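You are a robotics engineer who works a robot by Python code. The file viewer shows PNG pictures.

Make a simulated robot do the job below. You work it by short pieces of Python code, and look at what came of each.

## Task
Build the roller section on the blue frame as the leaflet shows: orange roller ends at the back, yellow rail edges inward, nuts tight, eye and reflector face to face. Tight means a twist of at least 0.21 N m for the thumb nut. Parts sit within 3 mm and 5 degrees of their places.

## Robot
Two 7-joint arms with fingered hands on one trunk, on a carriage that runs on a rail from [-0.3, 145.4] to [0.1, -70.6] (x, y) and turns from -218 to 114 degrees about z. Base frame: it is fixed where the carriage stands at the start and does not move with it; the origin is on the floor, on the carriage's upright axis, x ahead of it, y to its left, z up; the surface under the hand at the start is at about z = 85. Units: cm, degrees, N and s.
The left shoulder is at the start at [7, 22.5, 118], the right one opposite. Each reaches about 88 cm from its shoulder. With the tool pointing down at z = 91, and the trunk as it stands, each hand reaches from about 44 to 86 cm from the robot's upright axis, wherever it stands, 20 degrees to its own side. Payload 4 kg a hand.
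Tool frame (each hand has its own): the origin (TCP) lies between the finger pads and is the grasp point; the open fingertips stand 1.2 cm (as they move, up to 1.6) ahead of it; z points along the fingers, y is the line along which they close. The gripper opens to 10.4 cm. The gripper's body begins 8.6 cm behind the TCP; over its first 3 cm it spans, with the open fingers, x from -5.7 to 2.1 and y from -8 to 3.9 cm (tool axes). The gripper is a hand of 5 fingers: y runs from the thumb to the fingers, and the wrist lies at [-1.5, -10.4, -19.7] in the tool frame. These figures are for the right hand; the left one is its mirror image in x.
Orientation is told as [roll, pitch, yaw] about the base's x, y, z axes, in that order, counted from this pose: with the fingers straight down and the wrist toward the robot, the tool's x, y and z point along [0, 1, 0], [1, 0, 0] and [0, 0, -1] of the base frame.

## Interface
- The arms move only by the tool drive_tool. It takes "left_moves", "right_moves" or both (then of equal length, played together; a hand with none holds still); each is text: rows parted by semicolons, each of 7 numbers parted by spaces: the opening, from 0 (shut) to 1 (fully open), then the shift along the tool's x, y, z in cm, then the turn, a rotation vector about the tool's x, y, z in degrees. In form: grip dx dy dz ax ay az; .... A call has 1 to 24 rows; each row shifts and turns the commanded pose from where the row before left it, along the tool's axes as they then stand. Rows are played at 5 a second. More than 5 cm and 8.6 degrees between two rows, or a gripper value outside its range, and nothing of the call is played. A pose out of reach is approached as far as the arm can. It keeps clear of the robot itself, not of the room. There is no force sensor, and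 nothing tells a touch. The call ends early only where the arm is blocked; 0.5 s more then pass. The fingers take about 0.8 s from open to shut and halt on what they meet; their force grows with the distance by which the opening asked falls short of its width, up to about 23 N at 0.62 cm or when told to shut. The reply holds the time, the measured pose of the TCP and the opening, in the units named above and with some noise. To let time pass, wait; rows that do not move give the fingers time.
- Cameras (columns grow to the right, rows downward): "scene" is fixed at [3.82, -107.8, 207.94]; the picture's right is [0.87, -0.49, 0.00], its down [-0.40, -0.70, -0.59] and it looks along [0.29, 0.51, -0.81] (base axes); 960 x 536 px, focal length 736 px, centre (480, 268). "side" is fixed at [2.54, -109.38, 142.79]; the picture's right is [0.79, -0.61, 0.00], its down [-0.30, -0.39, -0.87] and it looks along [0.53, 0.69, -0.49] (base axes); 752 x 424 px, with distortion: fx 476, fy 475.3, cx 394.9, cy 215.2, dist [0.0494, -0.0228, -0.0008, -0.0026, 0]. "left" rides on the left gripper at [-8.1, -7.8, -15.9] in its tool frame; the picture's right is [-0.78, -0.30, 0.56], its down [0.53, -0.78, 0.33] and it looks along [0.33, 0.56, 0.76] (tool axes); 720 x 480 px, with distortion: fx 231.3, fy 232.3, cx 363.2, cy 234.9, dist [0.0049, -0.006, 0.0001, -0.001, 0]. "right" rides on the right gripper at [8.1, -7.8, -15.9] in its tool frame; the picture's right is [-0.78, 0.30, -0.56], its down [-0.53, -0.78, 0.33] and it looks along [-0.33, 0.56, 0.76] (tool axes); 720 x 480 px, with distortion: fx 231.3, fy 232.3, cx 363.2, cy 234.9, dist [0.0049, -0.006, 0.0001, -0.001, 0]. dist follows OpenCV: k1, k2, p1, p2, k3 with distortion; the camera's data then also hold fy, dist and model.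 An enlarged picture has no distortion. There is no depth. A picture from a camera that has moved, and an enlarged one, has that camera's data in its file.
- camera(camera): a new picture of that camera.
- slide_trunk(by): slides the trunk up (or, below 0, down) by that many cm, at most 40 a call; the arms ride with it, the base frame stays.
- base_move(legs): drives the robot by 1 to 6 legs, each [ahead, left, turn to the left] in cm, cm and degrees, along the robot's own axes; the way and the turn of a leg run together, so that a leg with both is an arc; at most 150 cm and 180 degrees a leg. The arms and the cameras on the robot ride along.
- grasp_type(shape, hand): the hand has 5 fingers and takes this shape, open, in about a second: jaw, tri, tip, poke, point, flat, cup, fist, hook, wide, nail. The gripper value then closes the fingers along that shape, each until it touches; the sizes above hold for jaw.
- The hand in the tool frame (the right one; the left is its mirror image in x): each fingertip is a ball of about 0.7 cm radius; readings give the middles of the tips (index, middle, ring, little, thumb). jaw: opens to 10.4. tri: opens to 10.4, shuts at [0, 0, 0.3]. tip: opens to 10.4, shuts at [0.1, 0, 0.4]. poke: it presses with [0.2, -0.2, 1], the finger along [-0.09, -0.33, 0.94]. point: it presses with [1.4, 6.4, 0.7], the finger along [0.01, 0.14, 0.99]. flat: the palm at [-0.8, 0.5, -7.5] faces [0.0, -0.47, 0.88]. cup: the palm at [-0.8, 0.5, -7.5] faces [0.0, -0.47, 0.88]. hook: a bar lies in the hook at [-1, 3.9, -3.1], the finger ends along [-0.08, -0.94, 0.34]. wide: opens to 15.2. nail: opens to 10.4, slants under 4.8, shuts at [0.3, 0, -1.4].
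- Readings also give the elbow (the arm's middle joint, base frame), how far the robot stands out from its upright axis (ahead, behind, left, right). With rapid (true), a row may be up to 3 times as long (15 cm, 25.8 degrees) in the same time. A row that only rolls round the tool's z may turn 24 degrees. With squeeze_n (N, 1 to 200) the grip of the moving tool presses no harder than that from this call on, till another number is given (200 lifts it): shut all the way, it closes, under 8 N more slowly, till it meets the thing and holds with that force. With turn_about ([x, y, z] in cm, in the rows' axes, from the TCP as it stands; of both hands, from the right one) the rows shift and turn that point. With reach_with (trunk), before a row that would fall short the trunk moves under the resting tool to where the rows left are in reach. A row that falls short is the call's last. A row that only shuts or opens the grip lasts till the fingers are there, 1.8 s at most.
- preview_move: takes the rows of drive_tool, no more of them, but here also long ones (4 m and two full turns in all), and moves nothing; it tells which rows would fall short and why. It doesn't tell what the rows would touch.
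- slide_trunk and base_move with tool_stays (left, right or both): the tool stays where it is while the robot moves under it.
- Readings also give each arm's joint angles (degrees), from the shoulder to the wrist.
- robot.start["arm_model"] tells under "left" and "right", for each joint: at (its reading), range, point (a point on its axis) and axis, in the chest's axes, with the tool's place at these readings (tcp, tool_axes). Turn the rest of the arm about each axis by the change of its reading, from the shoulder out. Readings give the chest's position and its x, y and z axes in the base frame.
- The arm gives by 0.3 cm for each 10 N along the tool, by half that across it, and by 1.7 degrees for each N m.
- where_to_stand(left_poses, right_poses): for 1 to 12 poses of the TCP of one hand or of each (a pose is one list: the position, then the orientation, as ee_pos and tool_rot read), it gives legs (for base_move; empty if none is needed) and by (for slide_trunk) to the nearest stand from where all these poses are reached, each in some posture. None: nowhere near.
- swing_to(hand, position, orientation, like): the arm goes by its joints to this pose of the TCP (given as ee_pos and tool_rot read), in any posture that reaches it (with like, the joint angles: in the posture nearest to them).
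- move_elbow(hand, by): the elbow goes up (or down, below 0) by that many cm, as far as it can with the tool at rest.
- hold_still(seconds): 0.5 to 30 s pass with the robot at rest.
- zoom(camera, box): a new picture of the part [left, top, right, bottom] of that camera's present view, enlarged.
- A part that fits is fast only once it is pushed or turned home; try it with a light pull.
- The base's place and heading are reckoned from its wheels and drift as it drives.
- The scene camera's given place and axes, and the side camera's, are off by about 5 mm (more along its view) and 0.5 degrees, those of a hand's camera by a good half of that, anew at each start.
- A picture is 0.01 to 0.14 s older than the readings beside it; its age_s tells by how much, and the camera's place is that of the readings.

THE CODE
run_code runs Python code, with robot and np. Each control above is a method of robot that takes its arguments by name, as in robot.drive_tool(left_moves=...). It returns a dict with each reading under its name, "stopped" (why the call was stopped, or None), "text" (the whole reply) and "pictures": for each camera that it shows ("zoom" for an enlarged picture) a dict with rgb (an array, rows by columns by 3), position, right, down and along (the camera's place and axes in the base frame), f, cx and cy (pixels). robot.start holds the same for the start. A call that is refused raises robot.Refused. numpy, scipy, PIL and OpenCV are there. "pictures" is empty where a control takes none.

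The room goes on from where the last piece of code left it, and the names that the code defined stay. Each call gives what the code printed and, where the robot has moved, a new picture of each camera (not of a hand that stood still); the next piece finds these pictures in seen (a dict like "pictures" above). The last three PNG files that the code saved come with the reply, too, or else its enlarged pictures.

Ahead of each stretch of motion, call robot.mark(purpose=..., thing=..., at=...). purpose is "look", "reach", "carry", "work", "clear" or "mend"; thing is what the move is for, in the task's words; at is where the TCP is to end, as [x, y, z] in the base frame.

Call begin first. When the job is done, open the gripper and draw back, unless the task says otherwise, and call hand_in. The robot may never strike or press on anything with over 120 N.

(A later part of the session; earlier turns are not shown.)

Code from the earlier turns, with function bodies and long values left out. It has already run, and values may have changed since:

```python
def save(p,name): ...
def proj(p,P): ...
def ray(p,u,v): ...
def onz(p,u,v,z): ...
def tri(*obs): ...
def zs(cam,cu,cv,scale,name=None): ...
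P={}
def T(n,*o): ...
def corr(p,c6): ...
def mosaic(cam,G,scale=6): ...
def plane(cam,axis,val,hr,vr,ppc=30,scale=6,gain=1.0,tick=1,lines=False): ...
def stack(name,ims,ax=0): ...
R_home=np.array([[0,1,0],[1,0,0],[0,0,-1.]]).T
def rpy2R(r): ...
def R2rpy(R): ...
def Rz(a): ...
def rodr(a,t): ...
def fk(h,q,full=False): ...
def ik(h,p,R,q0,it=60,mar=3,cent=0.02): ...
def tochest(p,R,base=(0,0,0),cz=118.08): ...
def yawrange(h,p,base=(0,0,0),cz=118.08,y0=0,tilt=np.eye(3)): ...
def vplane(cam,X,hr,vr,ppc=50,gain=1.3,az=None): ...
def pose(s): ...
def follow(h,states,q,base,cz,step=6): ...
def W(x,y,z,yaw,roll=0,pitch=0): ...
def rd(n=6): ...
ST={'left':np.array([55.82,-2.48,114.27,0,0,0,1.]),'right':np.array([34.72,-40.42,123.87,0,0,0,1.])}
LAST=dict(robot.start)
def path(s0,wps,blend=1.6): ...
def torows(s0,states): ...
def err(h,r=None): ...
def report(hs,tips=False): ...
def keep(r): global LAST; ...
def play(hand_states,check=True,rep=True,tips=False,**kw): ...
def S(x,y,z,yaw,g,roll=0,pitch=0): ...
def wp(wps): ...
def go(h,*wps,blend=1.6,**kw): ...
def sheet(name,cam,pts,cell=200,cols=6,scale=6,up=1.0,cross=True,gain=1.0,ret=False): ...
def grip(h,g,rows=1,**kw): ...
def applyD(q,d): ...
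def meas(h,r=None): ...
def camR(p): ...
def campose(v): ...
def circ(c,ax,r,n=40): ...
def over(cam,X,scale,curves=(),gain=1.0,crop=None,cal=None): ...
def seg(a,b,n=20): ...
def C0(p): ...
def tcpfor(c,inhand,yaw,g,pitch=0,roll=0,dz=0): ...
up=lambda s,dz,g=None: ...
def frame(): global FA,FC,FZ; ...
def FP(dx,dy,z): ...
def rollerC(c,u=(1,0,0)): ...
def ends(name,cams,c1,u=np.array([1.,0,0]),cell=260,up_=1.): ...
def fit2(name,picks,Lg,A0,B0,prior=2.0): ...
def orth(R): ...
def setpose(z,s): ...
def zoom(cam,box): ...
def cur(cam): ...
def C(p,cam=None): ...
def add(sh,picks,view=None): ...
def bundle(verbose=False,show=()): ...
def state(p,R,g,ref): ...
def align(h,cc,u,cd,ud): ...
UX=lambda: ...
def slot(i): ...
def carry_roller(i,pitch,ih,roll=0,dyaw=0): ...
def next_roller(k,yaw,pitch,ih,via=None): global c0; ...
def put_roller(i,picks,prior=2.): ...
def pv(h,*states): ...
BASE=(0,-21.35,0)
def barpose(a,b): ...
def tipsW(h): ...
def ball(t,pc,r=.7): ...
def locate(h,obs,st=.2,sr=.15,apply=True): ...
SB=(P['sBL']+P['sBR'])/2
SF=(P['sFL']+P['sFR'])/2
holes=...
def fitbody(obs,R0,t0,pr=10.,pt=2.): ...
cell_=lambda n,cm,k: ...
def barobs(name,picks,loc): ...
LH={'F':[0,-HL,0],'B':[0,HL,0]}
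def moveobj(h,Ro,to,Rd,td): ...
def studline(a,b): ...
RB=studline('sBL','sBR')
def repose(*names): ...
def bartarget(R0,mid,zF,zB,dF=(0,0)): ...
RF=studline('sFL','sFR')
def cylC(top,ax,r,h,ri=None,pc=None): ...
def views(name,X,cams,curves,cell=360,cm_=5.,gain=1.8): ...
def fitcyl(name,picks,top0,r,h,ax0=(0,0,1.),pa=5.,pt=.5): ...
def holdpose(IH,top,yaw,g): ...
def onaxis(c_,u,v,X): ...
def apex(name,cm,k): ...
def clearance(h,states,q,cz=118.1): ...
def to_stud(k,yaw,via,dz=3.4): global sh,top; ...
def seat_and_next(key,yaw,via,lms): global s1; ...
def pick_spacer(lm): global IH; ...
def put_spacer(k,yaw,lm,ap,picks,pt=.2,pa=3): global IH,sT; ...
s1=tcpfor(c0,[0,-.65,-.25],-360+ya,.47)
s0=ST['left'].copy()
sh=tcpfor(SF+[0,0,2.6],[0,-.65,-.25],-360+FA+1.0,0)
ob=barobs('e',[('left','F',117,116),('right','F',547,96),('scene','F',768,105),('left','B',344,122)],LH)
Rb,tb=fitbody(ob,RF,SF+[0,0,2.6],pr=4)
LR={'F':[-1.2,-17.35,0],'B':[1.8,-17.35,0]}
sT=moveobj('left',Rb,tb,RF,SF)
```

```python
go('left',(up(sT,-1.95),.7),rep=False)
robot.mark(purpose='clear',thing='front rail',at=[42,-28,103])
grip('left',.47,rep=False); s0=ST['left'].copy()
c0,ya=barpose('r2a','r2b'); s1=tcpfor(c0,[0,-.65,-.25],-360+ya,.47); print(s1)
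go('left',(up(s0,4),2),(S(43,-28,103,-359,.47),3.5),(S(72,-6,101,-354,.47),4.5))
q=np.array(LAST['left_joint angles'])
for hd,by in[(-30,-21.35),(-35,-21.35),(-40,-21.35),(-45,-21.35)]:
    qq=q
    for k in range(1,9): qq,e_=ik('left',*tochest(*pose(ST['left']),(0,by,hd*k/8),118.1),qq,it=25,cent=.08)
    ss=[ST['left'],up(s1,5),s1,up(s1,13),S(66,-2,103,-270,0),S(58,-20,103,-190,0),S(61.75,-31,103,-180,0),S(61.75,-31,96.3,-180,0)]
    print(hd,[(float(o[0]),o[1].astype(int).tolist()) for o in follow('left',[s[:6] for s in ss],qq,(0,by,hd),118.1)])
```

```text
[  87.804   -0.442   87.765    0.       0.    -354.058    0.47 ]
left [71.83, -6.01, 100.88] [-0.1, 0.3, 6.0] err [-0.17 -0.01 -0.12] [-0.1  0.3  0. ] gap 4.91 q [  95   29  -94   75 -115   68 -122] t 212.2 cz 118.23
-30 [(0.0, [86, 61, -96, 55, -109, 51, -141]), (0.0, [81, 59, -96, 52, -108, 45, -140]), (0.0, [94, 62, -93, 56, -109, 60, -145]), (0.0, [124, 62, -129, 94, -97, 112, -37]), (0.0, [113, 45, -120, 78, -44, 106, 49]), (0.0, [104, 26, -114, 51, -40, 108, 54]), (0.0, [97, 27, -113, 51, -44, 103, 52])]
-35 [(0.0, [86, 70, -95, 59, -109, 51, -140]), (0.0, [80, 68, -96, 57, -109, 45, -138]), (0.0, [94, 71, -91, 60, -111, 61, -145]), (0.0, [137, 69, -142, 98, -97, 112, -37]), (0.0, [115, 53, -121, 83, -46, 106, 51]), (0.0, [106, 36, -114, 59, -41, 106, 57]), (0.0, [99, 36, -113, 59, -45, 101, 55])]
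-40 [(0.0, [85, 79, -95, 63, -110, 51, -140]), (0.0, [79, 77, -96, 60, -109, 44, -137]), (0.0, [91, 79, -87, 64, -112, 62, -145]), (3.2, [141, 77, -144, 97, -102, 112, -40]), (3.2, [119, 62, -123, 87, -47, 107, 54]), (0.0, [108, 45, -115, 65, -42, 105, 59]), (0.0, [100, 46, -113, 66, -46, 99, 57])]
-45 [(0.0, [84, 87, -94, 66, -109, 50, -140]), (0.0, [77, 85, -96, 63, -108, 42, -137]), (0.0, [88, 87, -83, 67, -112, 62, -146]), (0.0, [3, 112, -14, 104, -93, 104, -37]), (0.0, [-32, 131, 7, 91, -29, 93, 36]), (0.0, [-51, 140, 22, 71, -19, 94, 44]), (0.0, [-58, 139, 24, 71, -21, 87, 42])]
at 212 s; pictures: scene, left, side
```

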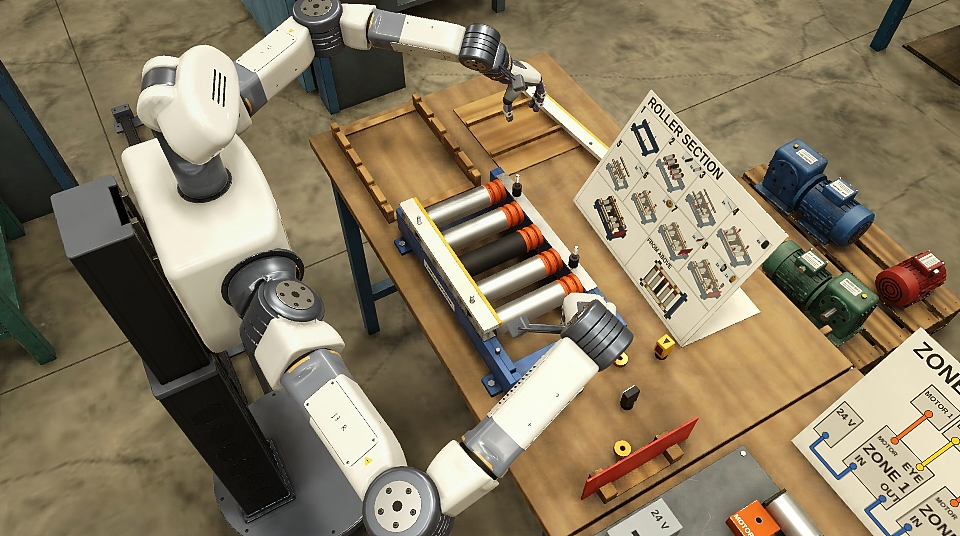

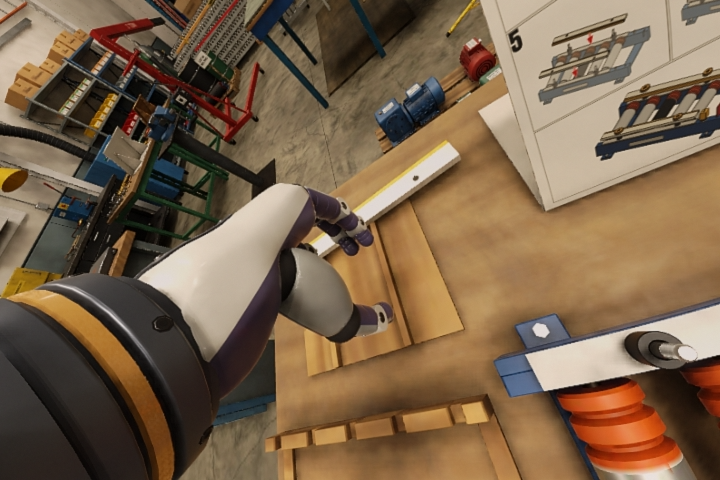

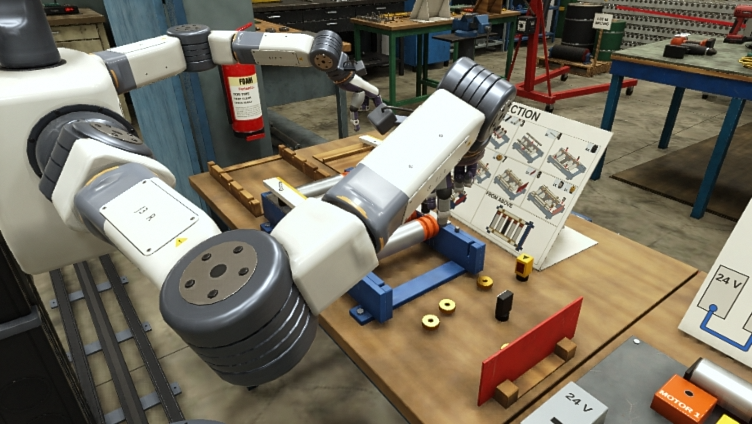

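```python
robot.mark(purpose='reach',thing='back rail',at=list(s1[:3]))
def base_go(leg,stays=None):
    global BASE
    b0=np.array(LAST['robot x, y, heading']); kw={'tool_stays':stays} if stays else {}
    r=keep(robot.base_move(legs=[list(leg)],**kw)); b1=np.array(r['robot x, y, heading']); print('base',b0,b1,r['stopped'])
    BASE=tuple(b1)
    for h in ST:
        pm,Rm=meas(h); new=state(pm,Rm,ST[h][6],ST[h] if stays in(h,'both') else ST[h]+[0,0,0,0,0,b1[2]-b0[2],0])
        print(h,ST[h].round(2),'->',new.round(2),np.round(r[h+'_joint angles']).astype(int))
        if stays in(h,'both'): ST[h][:3]=new[:3]; ST[h][5]=new[5]
        else: ST[h][:2]=new[:2]; ST[h][5]=new[5]
base_go([0,0,-33],'left')
go('left',(up(s1,8),4),(up(s1,2.8),2.5),tips=True)
sheet('v','left',['r2a','r2b','sBL','sBR'],cols=8,up=.8,cell=200)
sheet('vr','right',['sFL','sFR','sBL','sBR','pF','pB','boltFR','n1','n2','n3','n4'],cols=11,cell=130,up=1.2)
```

```text
base [ -0.06 -21.68   0.  ] [  0.22 -21.48 -32.9 ] None
left [  72.     -6.    101.      0.      0.   -354.      0.47] -> [  71.85   -6.05  100.9    -0.2     0.3  -354.      0.47] [  96   84  -92  105 -121   76 -117]
right [ 45.9  -63.33 108.09  -0.04  -0.    54.98   0.32] -> [ 15.7  -81.6  108.2   -0.1   -0.1   21.8    0.32] [ 56  85 -37 100 115 -80 -40]
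left [87.76, -0.52, 90.53] [-0.2, 0.3, 6.0] err [-0.04 -0.08 -0.03] [-0.2  0.3  0.1] gap 4.91 q [  82   66  -93   56 -110   49 -141] t 220.0 cz 118.19
   tips [[-0.87, 3.07, 0.38], [0.79, 3.23, 0.47], [2.52, -0.68, -5.65], [3.67, -0.81, -6.21], [0.07, -3.32, 0.29]]
at 220 s; pictures: scene, right, left, side, v.png, vr.png
```

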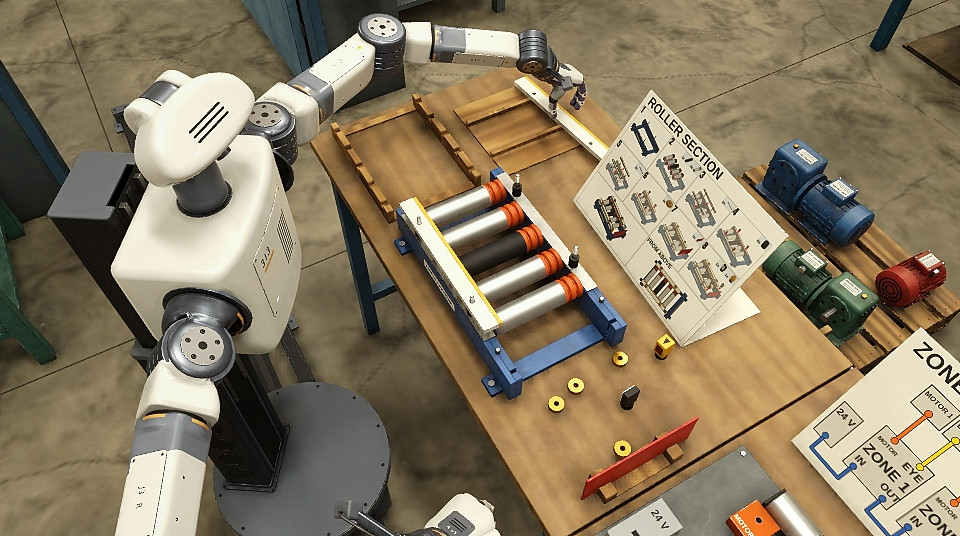

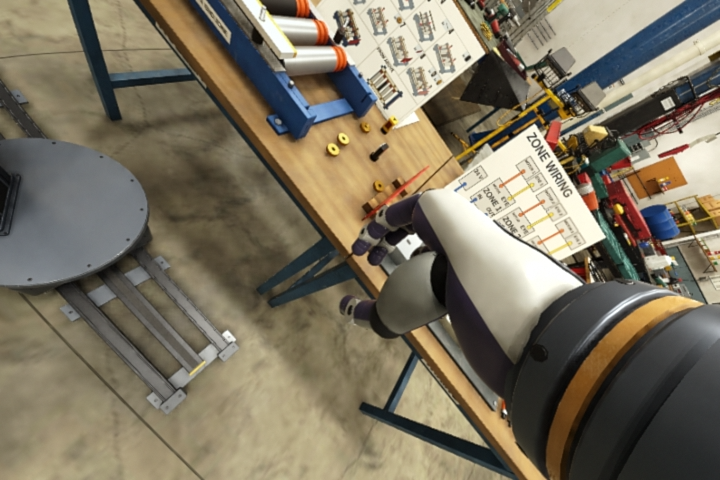

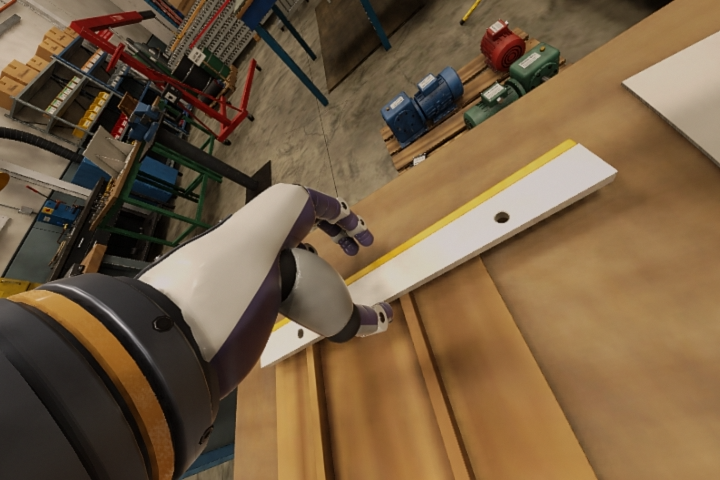

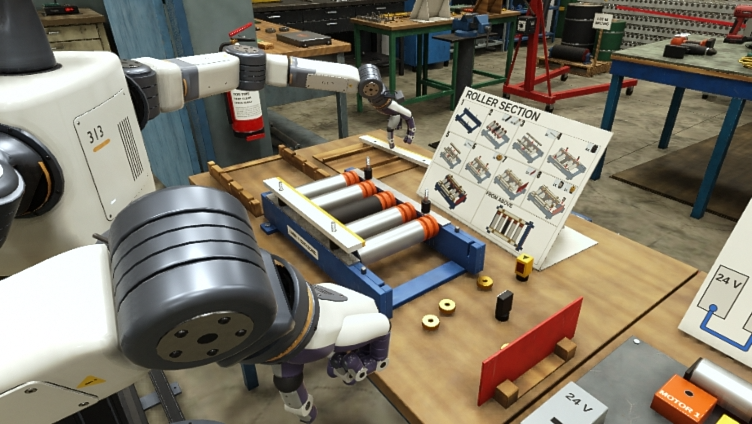

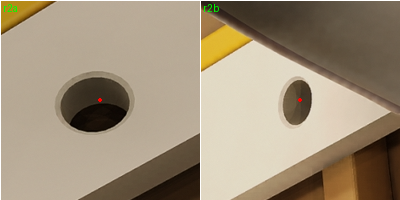

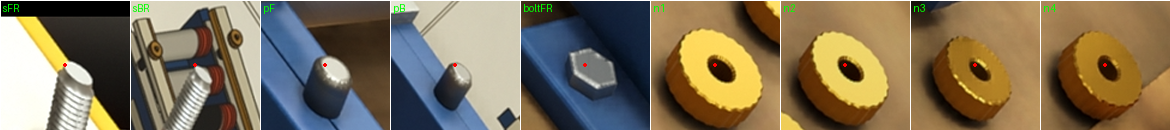

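```python
locate('right',[('vr',dict(sFR=(77,73),sBR=(202,74),pF=(333,69),pB=(461,70),boltFR=(592,69),n1=(721,69),n2=(851,69),n3=(981,68),n4=(1109,68)))],st=.3,sr=.3)
locate('left',[('v',dict(r2a=(94,102),r2b=(295,101)))])
sh=tcpfor(SB+[0,0,2.7],[0,-.7,-.25],-180+FA+.8,0)
way=[(S(80,1,100,-345,0,0,3),3.5,7),(S(66,-1,103,-270,0,0,12),4,7.5),(S(60,-15,103,-200,0,0,6),4,7.5),(up(sh,1.8),3.5,6),(sh,1.2)]
print(pv('left',s1,*[w[0] for w in way],up(sh,-4.7)))
go('left',(up(s1,1.8),1),(s1,.9),rep=False)
grip('left',0,tips=True)
s0=ST['left'].copy()
robot.mark(purpose='carry',thing='back rail',at=[sh[0],sh[1],96.4])
go('left',(up(s0,1.5),.8),(up(s0,4.5),2),tips=True)
if LAST['left_finger_gap']>2.5:
    go('left',*way,tips=True)
    A0,B0=P['sBL']+[0,0,2.7],P['sBR']+[0,0,2.7]
    holes('e',['left','side','scene'],A0,B0); sheet('v','left',['sFL','sFR','sBL','sBR','pF','pB','boltFL','boltFR'],cols=8,cell=160,up=.7)
```

```text
locate right [-0.09  0.03 -0.01  0.08 -0.01  0.19] res [-1.  0.  0. -1.  0.  1.  0.  1.  1. -1. -0. -1. -0. -0. -1.  1.  0.  0.]
locate left [ 0.   -0.09 -0.05 -0.02 -0.    0.02] res [-0. -0.  0.  0.]
per 3: every row is in reach
left [87.64, -0.37, 87.98] [-0.2, 0.4, 6.0] err [-0.16  0.07  0.22] [-0.2  0.4  0.1] gap 2.96 q [  79   65  -93   55 -109   46 -140] t 223.0 cz 118.3
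   tips [[-0.89, 2.11, 0.38], [0.88, 2.18, 0.43], [2.46, -0.69, -6.07], [3.63, -0.77, -6.66], [0.0, -2.52, 0.31]]
left [87.69, -0.42, 92.23] [-0.1, 0.3, 6.1] err [-0.11  0.02 -0.03] [-0.1  0.3  0.2] gap 2.91 q [  87   67  -97   58 -108   50 -140] t 224.4 cz 118.15
   tips [[-0.89, 2.11, 0.38], [0.95, 2.13, 0.43], [2.52, -0.46, -6.53], [3.59, -0.46, -7.02], [-0.02, -2.6, 0.31]]
left [61.71, -30.98, 101.27] [0.1, -0.4, -179.5] err [-0.01  0.04  0.27] [-0.1  0.4 -0.3] gap 2.89 q [ 104   33 -115   56  -40  105   55] t 231.6 cz 118.25
   tips [[-0.88, 2.06, 0.39], [0.83, 2.24, 0.36], [2.48, -0.41, -6.59], [3.59, -0.46, -7.02], [0.09, -2.5, 0.38]]
at 232 s; pictures: scene, left, side, e.png, v.png
```

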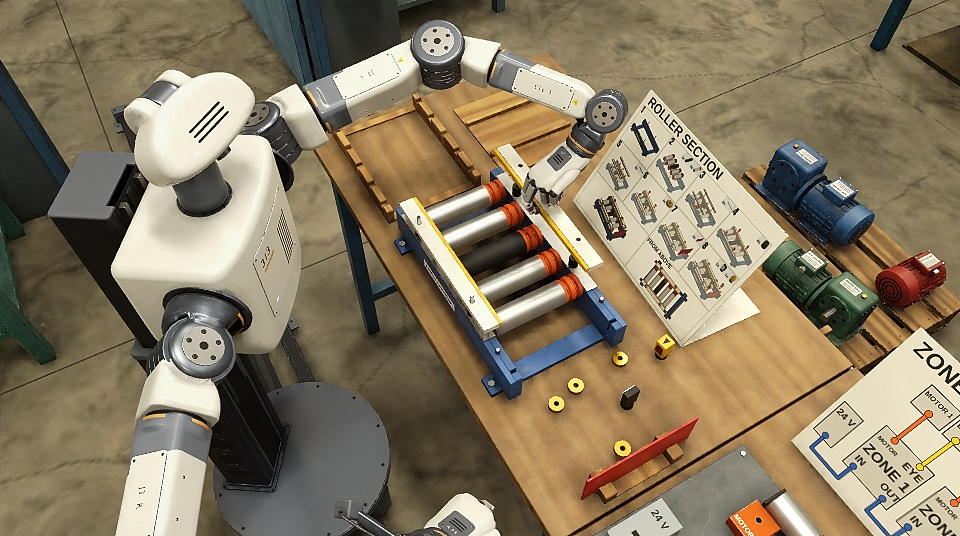

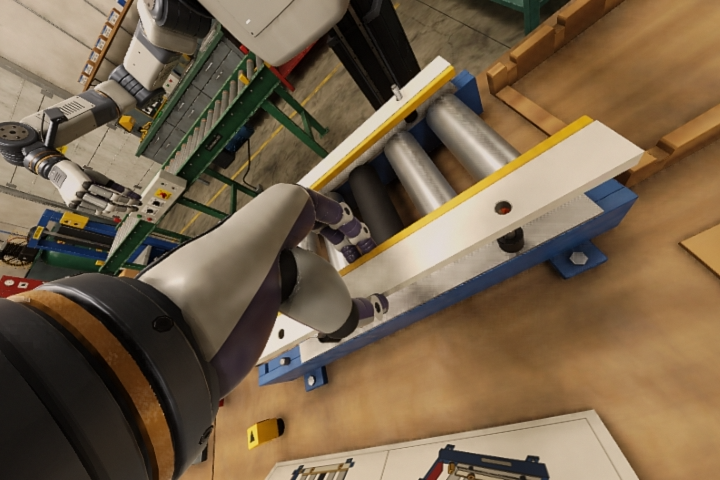

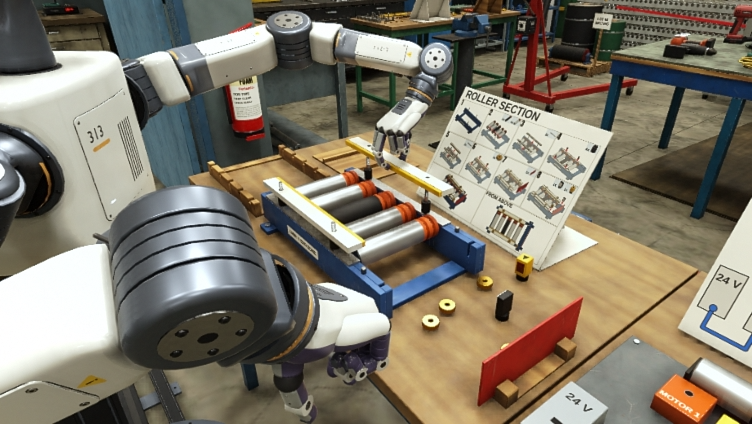

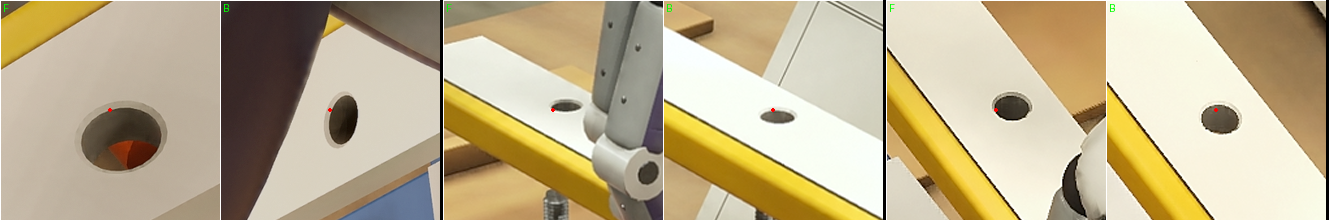

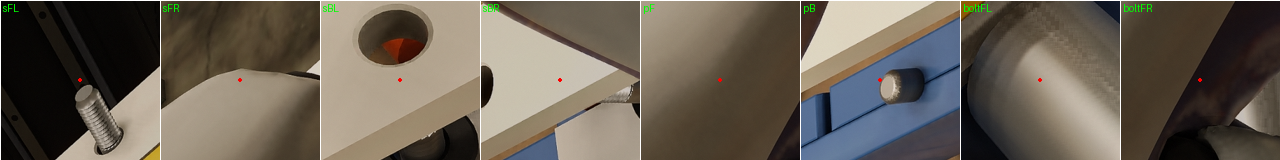

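```python
locate('left',[('v',dict(sFL=(86,92),pB=(889,89)))],st=.2,sr=.25); repose('eleft')
HELD=None; RB2=RB@Rz(180)
Rb,tb=fitbody(barobs('e',[('left','F',121,137),('side','F',566,105),('scene','F',1011,106),('left','B',341,119),('side','B',777,116),('scene','B',1220,117)],LH),RB2,SB+[0,0,2.7],pr=4)
print([Rb@LH[k]+tb-P[s] for k,s in(('F','sBL'),('B','sBR'))])
sT=moveobj('left',Rb,tb,RB2,SB); print(sT-ST['left'])
go('left',(up(sT,1.65),.4,1),tips=True)
holes('e',['left','side','scene'],P['sBL']+[0,0,1.65],P['sBR']+[0,0,1.65])
```

```text
locate left [-0.23 -0.01  0.27 -0.07  0.1  -0.13] res [-0. -0. -0. -0.]
body [ 0.1  -0.18  0.07  0.79  0.   -0.89] sd [0.02 0.03 0.03 0.17 4.   0.13] res [-1.  7. -3. -2. -2. -1. -1.  4. -2. -0. -3.  1.]
[array([ 0.264, -0.178,  2.91 ]), array([-0.069, -0.173,  2.621])]
[-0.1    0.159 -2.768  0.788 -0.015  0.884  0.   ]
left [61.66, -30.72, 100.18] [0.8, -0.1, -178.5] err [0.28 0.15 0.03] [ 0.1 -0.  -0.1] gap 2.88 q [ 104   34 -117   58  -39  102   55] t 232.8 cz 117.94
   tips [[-0.88, 2.06, 0.39], [0.83, 2.24, 0.36], [2.48, -0.41, -6.59], [3.59, -0.46, -7.02], [-0.13, -2.49, 0.35]]
at 233 s; pictures: scene, left, side, e.png
```

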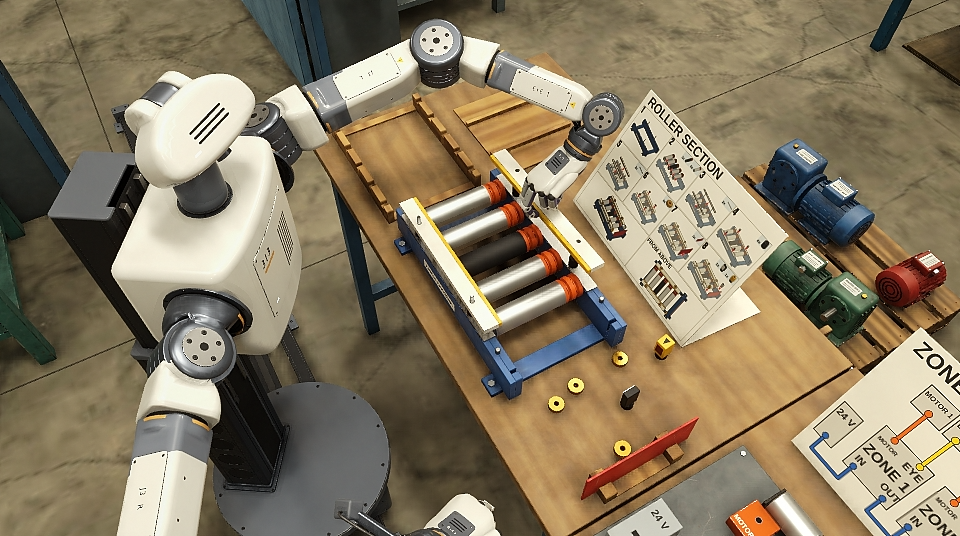

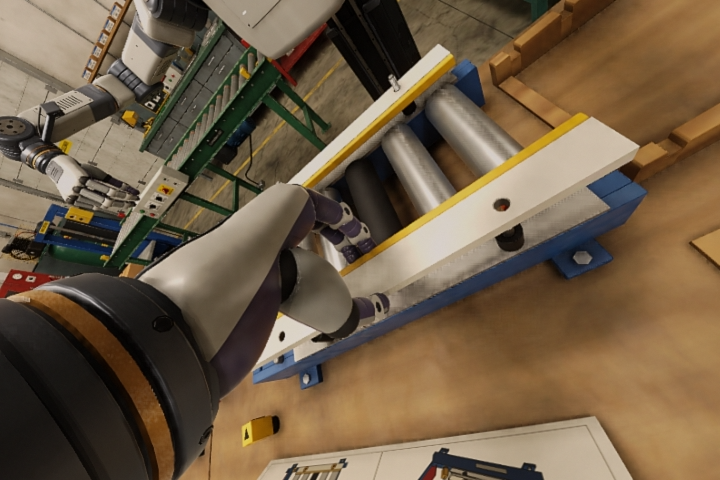

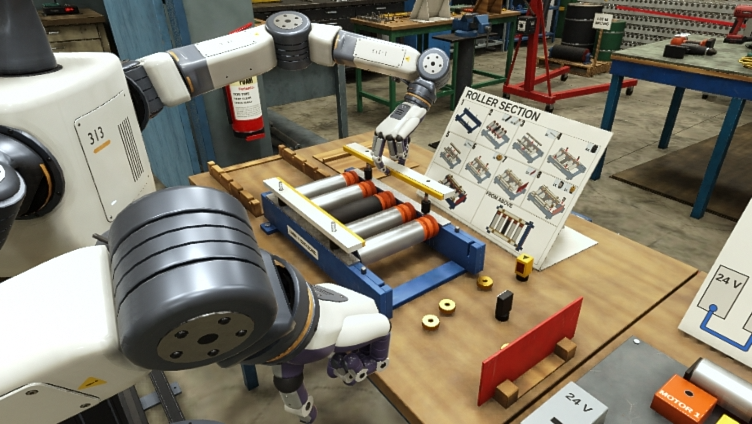

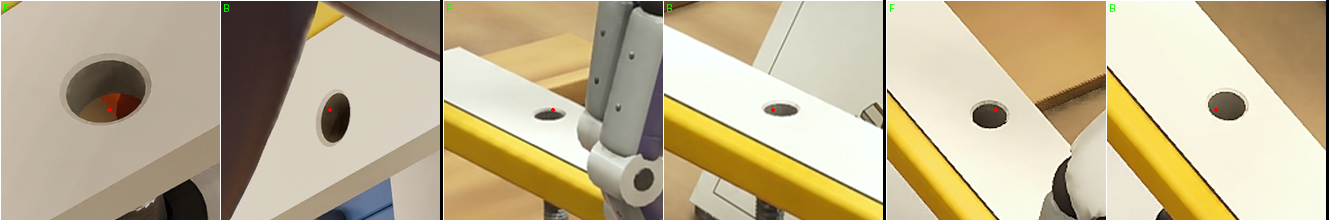

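```python
ob=barobs('e',[('left','F',105,89),('side','F',550,114),('scene','F',990,115),('left','B',333,117),('side','B',780,109),('scene','B',1228,104)],LH)
Rb2,tb2=fitbody([o for o in ob if o[0]['cam']!='left'],RB2,SB+[0,0,1.65],pr=4); print([Rb2@LH[k]+tb2-P[s] for k,s in(('F','sBL'),('B','sBR'))])
Rb,tb=fitbody(ob,RB2,SB+[0,0,1.65],pr=4); print([Rb@LH[k]+tb-P[s] for k,s in(('F','sBL'),('B','sBR'))])
tb=(tb+tb2)/2
sT=moveobj('left',Rb,tb,RB2,SB); print(sT-ST['left'])
go('left',(up(sT,1.55),.15,.5),(up(sT,.4),.3),tips=True)
holes('e',['left','side','scene'],P['sBL']+[0,0,.4],P['sBR']+[0,0,.4])
```

```text
body [ 0.12  0.06 -0.11 -0.14 -0.    1.27] sd [0.07 0.09 0.08 0.22 4.   0.2 ] res [-1.  1.  1. -1.  2. -1. -1.  1.]
[array([-0.115,  0.058,  1.504]), array([0.364, 0.064, 1.566])]
body [ 0.01  0.04 -0.03 -0.05 -0.    1.23] sd [0.03 0.03 0.03 0.17 4.   0.13] res [-2.  8. -4. -1. -2. -2. -0.  5. -1. -1. -5.  1.]
[array([-0.224,  0.034,  1.61 ]), array([0.238, 0.039, 1.636])]
[-0.064 -0.026 -1.579 -0.049  0.001 -1.226  0.   ]
left [61.62, -30.85, 99.0] [0.7, -0.3, -179.5] err [0.3  0.04 0.03] [0.1 0.2 0.1] gap 2.88 q [ 103   33 -117   58  -40  102   54] t 234.7 cz 117.95
   tips [[-0.88, 2.06, 0.39], [0.83, 2.24, 0.36], [2.48, -0.41, -6.59], [3.59, -0.46, -7.02], [-0.13, -2.49, 0.35]]
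at 235 s; pictures: scene, left, side, e.png
```

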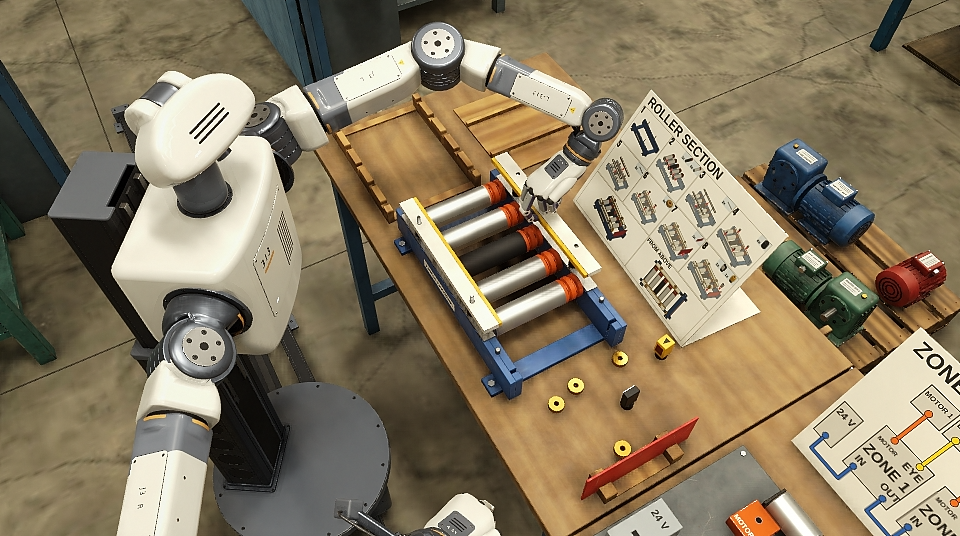

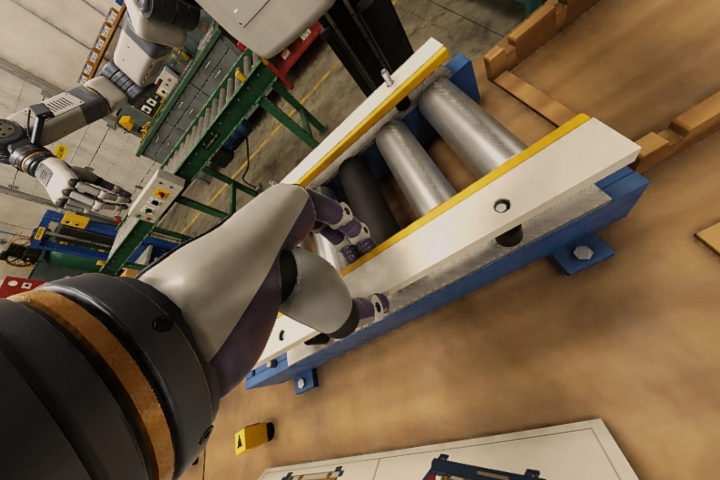

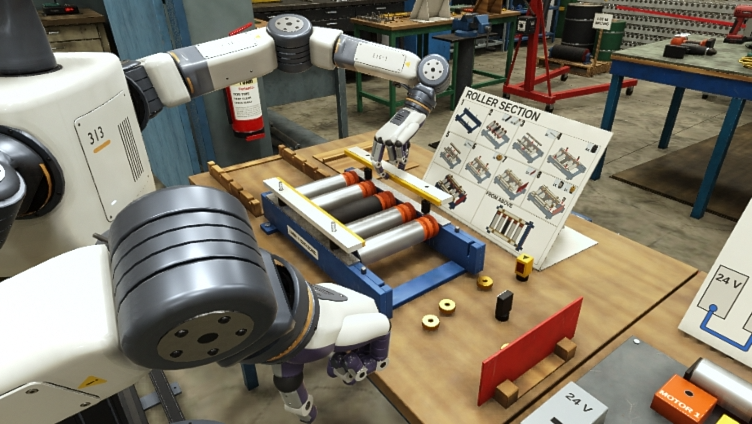

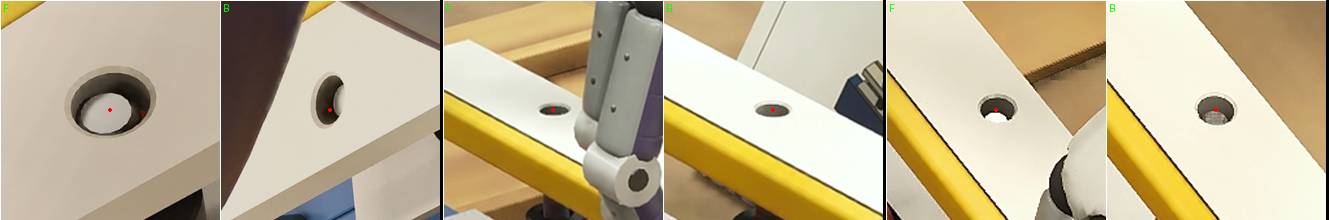

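```python
go('left',(up(sT,-1.93),.7),rep=False)
robot.mark(purpose='clear',thing='back rail',at=list(up(ST['left'],6)[:3]))
grip('left',.47,rep=False); s0=ST['left'].copy()
def yr(h,p,base,cz,y0,q0):
    q,e=ik(h,*tochest(np.array(p),Rz(y0)@R_home,base,cz),q0,it=150,cent=.08)
    if e>.2: return None
    out=[]; ez=[]
    for s in(-1,1):
        qq=q; y=y0
        while abs(y-y0)<360:
            q2,e=ik(h,*tochest(np.array(p),Rz(y+s*10)@R_home,base,cz),qq,it=25,cent=.05,mar=5)
            if e>.2 or np.abs(q2-qq).max()>30: break
            qq=q2;y+=s*10; ez.append(fk(h,qq,True)[2][3][2]+cz)
        out.append(y)
    return out+[int(min(ez))] if ez else None
qR=np.array([68,40,-55,90,80,-72,-10.])
for by,hd,cz in[(-21,0,118),(-21,0,126),(-10,0,118),(-10,0,126),(-10,0,134),(-21,15,126),(-21,30,126),(-10,15,126),(0,0,126),(0,0,134)]:
    print(by,hd,cz,[yr('right',[*P[k][:2],98],(0,by,hd),cz,60,qR) for k in('sFL','sFR','sBL','sBR')])
```

```text
-21 0 118 [[-80, 260, 106], [50, 240, 109], [-90, 130, 109], [-140, 140, 109]]
-21 0 126 [[-50, 260, 106], [40, 250, 114], [-90, 130, 112], [-150, 150, 112]]
-10 0 118 [[50, 260, 107], [20, 220, 110], [-130, 140, 108], [-150, 120, 110]]
-10 0 126 [[40, 260, 111], [10, 220, 116], [-130, 150, 111], [-160, 130, 113]]
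-10 0 134 [[-60, 260, 100], [-90, 220, 117], [-120, 130, 113], [-150, 120, 115]]
-21 15 126 [[60, 280, 112], [60, 260, 117], [-110, 200, 111], [-120, 200, 113]]
-21 30 126 [None, None, [-90, 220, 112], [-110, 210, 118]]
-10 15 126 [None, [30, 230, 123], [-110, 210, 111], [-130, 180, 115]]
0 0 126 [[40, 250, 114], [30, 200, 118], [-150, 150, 112], [-150, 100, 114]]
0 0 134 [[-30, 250, 110], [30, 200, 123], [-150, 130, 114], [-140, 90, 118]]
at 237 s; pictures: scene, left, side
```

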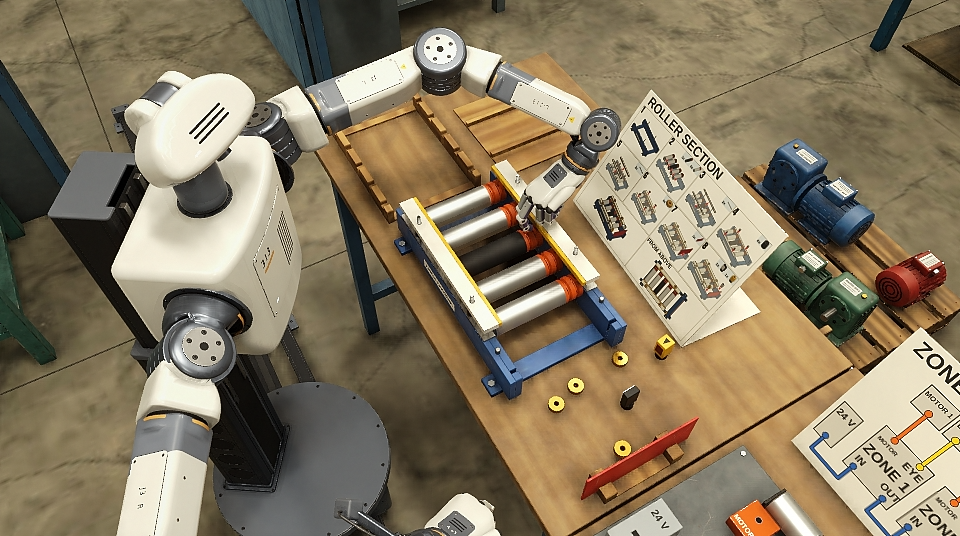

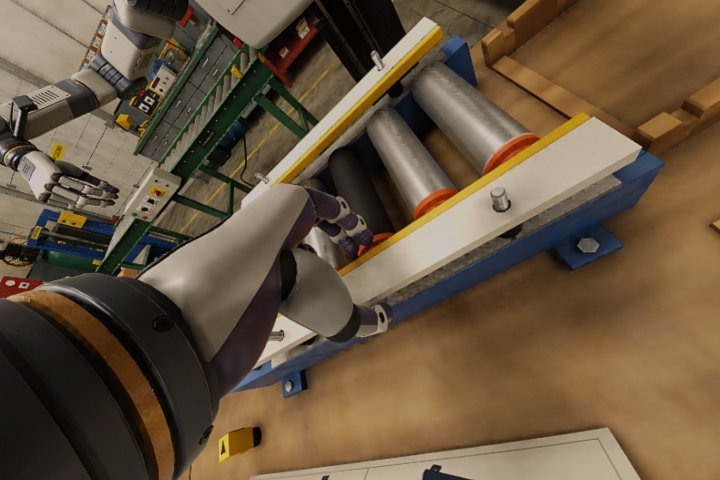

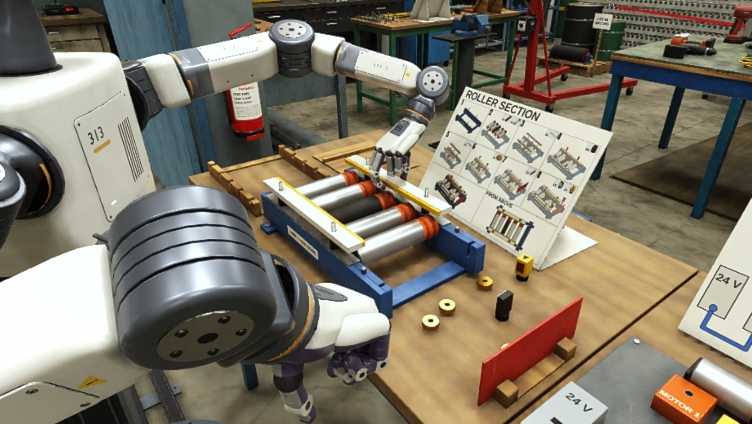

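```python
go('left',(up(s0,4.5),2.2),(S(60.5,-20,107,-176,.47),3.5),rep=False)
robot.mark(purpose='reach',thing='thumb nut',at=[61.1,-61,86.3])
base_go([0,0,33])
sheet('vr','right',['sFR','sBL','sBR','pF','boltFL','boltFR','n1','n2','n3','n4'],cols=10,cell=140,up=.9)
sheet('vl','left',['sFL','sFR','sBL','sBR','pF','pB','boltFL'],cols=10,cell=140,up=1)
stack('o1',[over('side',SF+[0,0,-3],3.5),over('side',SB+[0,0,-3],4)],1)
```

```text
base [  0.22 -21.48 -32.9 ] [ -0.44 -21.56   0.3 ] None
left [  60.5   -20.    107.      0.      0.   -176.      0.47] -> [  49.95   13.1   106.99    0.2    -0.3  -142.8     0.47] [ 115   50 -117   72  -41  108   60]
right [ 15.61 -81.57 108.08   0.02  -0.04  21.99   0.32] -> [ 46.04 -63.11 108.14  -0.1   -0.1   55.1    0.32] [ 54  85 -35 100 114 -81 -40]
at 241 s; pictures: scene, right, left, side, vr.png, vl.png, o1.png
```

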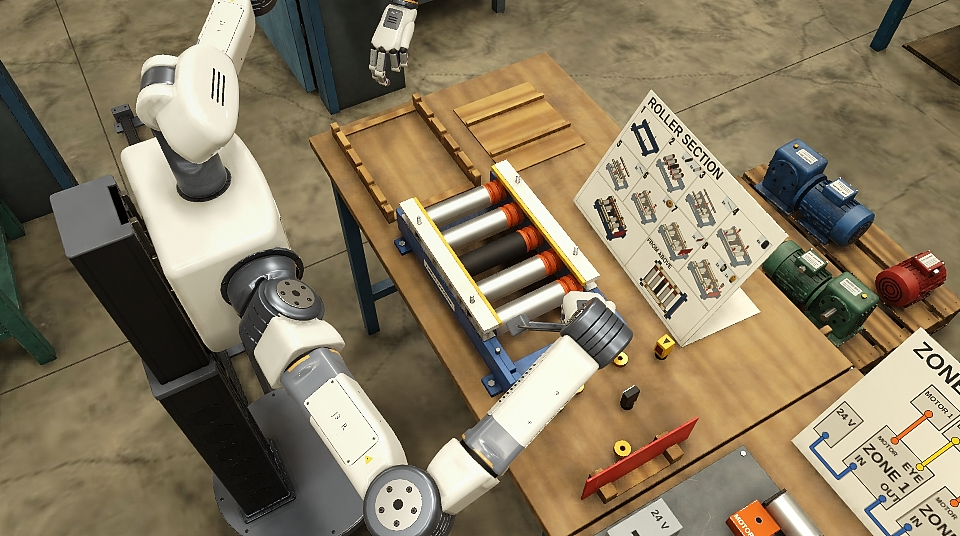

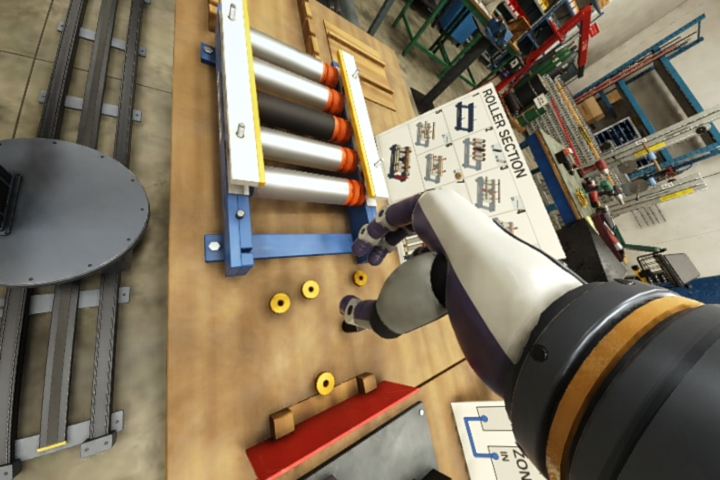

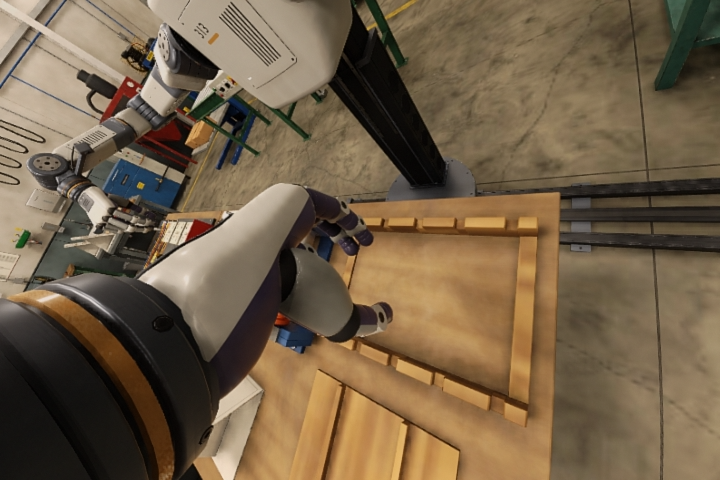

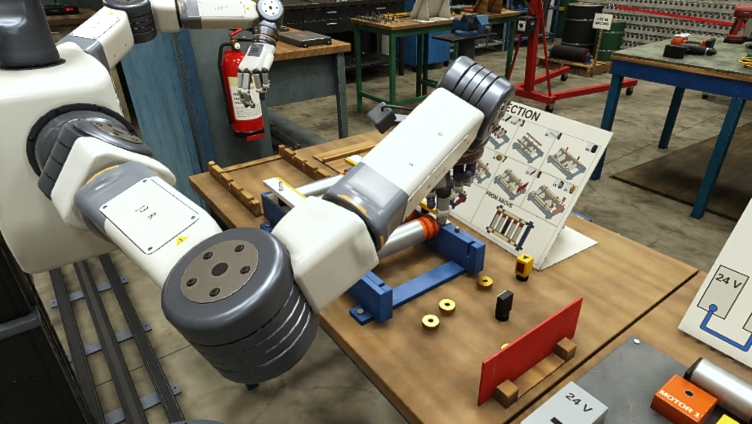

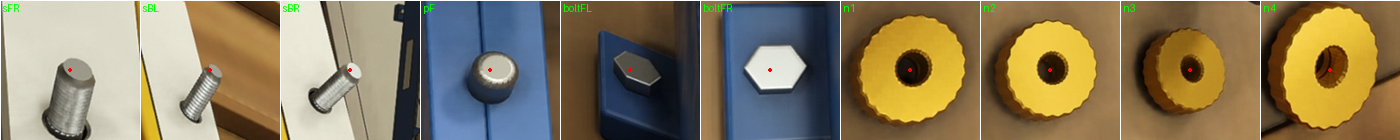

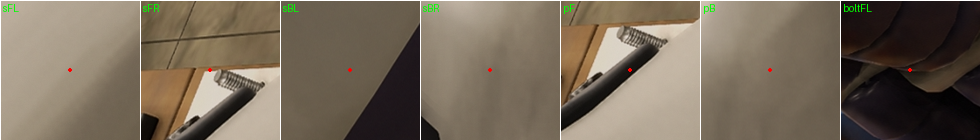

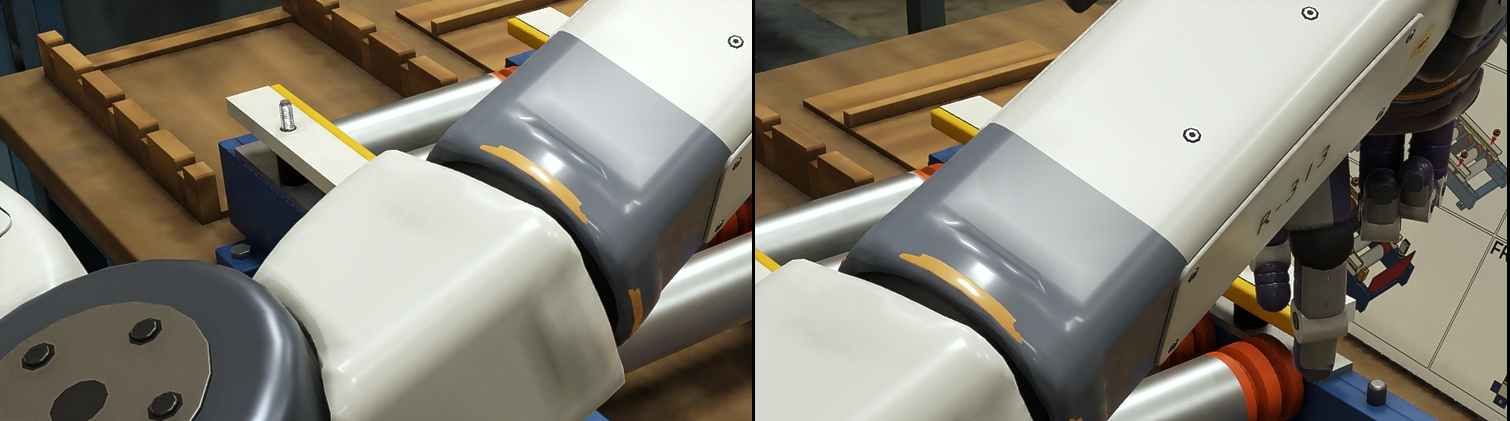

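```python
locate('right',[('vr',dict(sFR=(76,70),sBL=(214,72),sBR=(354,71),pF=(496,68),boltFL=(637,68),boltFR=(776,66),n1=(915,68),n2=(1053,68),n3=(1191,68),n4=(1332,65)))],st=.3,sr=.2)
NG=[-.1,.05,-.08]
s1=tcpfor(P['n3'],NG,-15,.41); print(s1)
go('right',(S(60,-62.5,98,-8,.41),4),(up(s1,8),3),(up(s1,2.6),2.5),tips=True)
sheet('v','right',['n3','n2','n1','pB','n4','eye','sBR'],cols=8,cell=180,up=.5)
```

```text
locate right [-0.14 -0.02  0.04 -0.12 -0.05  0.08] res [ 2. -0.  0. -1. -1. -0.  0.  0. -1.  1. -0.  1. -1. -1. -0. -0.  1.  1. -0.  1.]
[ 61.135 -60.82   86.418   0.      0.    -15.      0.41 ]
right [61.37, -61.09, 89.03] [0.1, -0.1, -14.8] err [ 0.23 -0.27  0.01] [ 0.1 -0.1  0.2] gap 4.13 q [ 48  61 -50  95  45 -67  47] t 244.3 cz 118.25
   tips [[0.89, 2.83, 0.41], [-0.97, 2.87, 0.4], [-2.52, -0.69, -5.61], [-3.68, -0.79, -6.15], [0.01, -2.98, 0.29]]
at 244 s; pictures: scene, right, side, v.png
```

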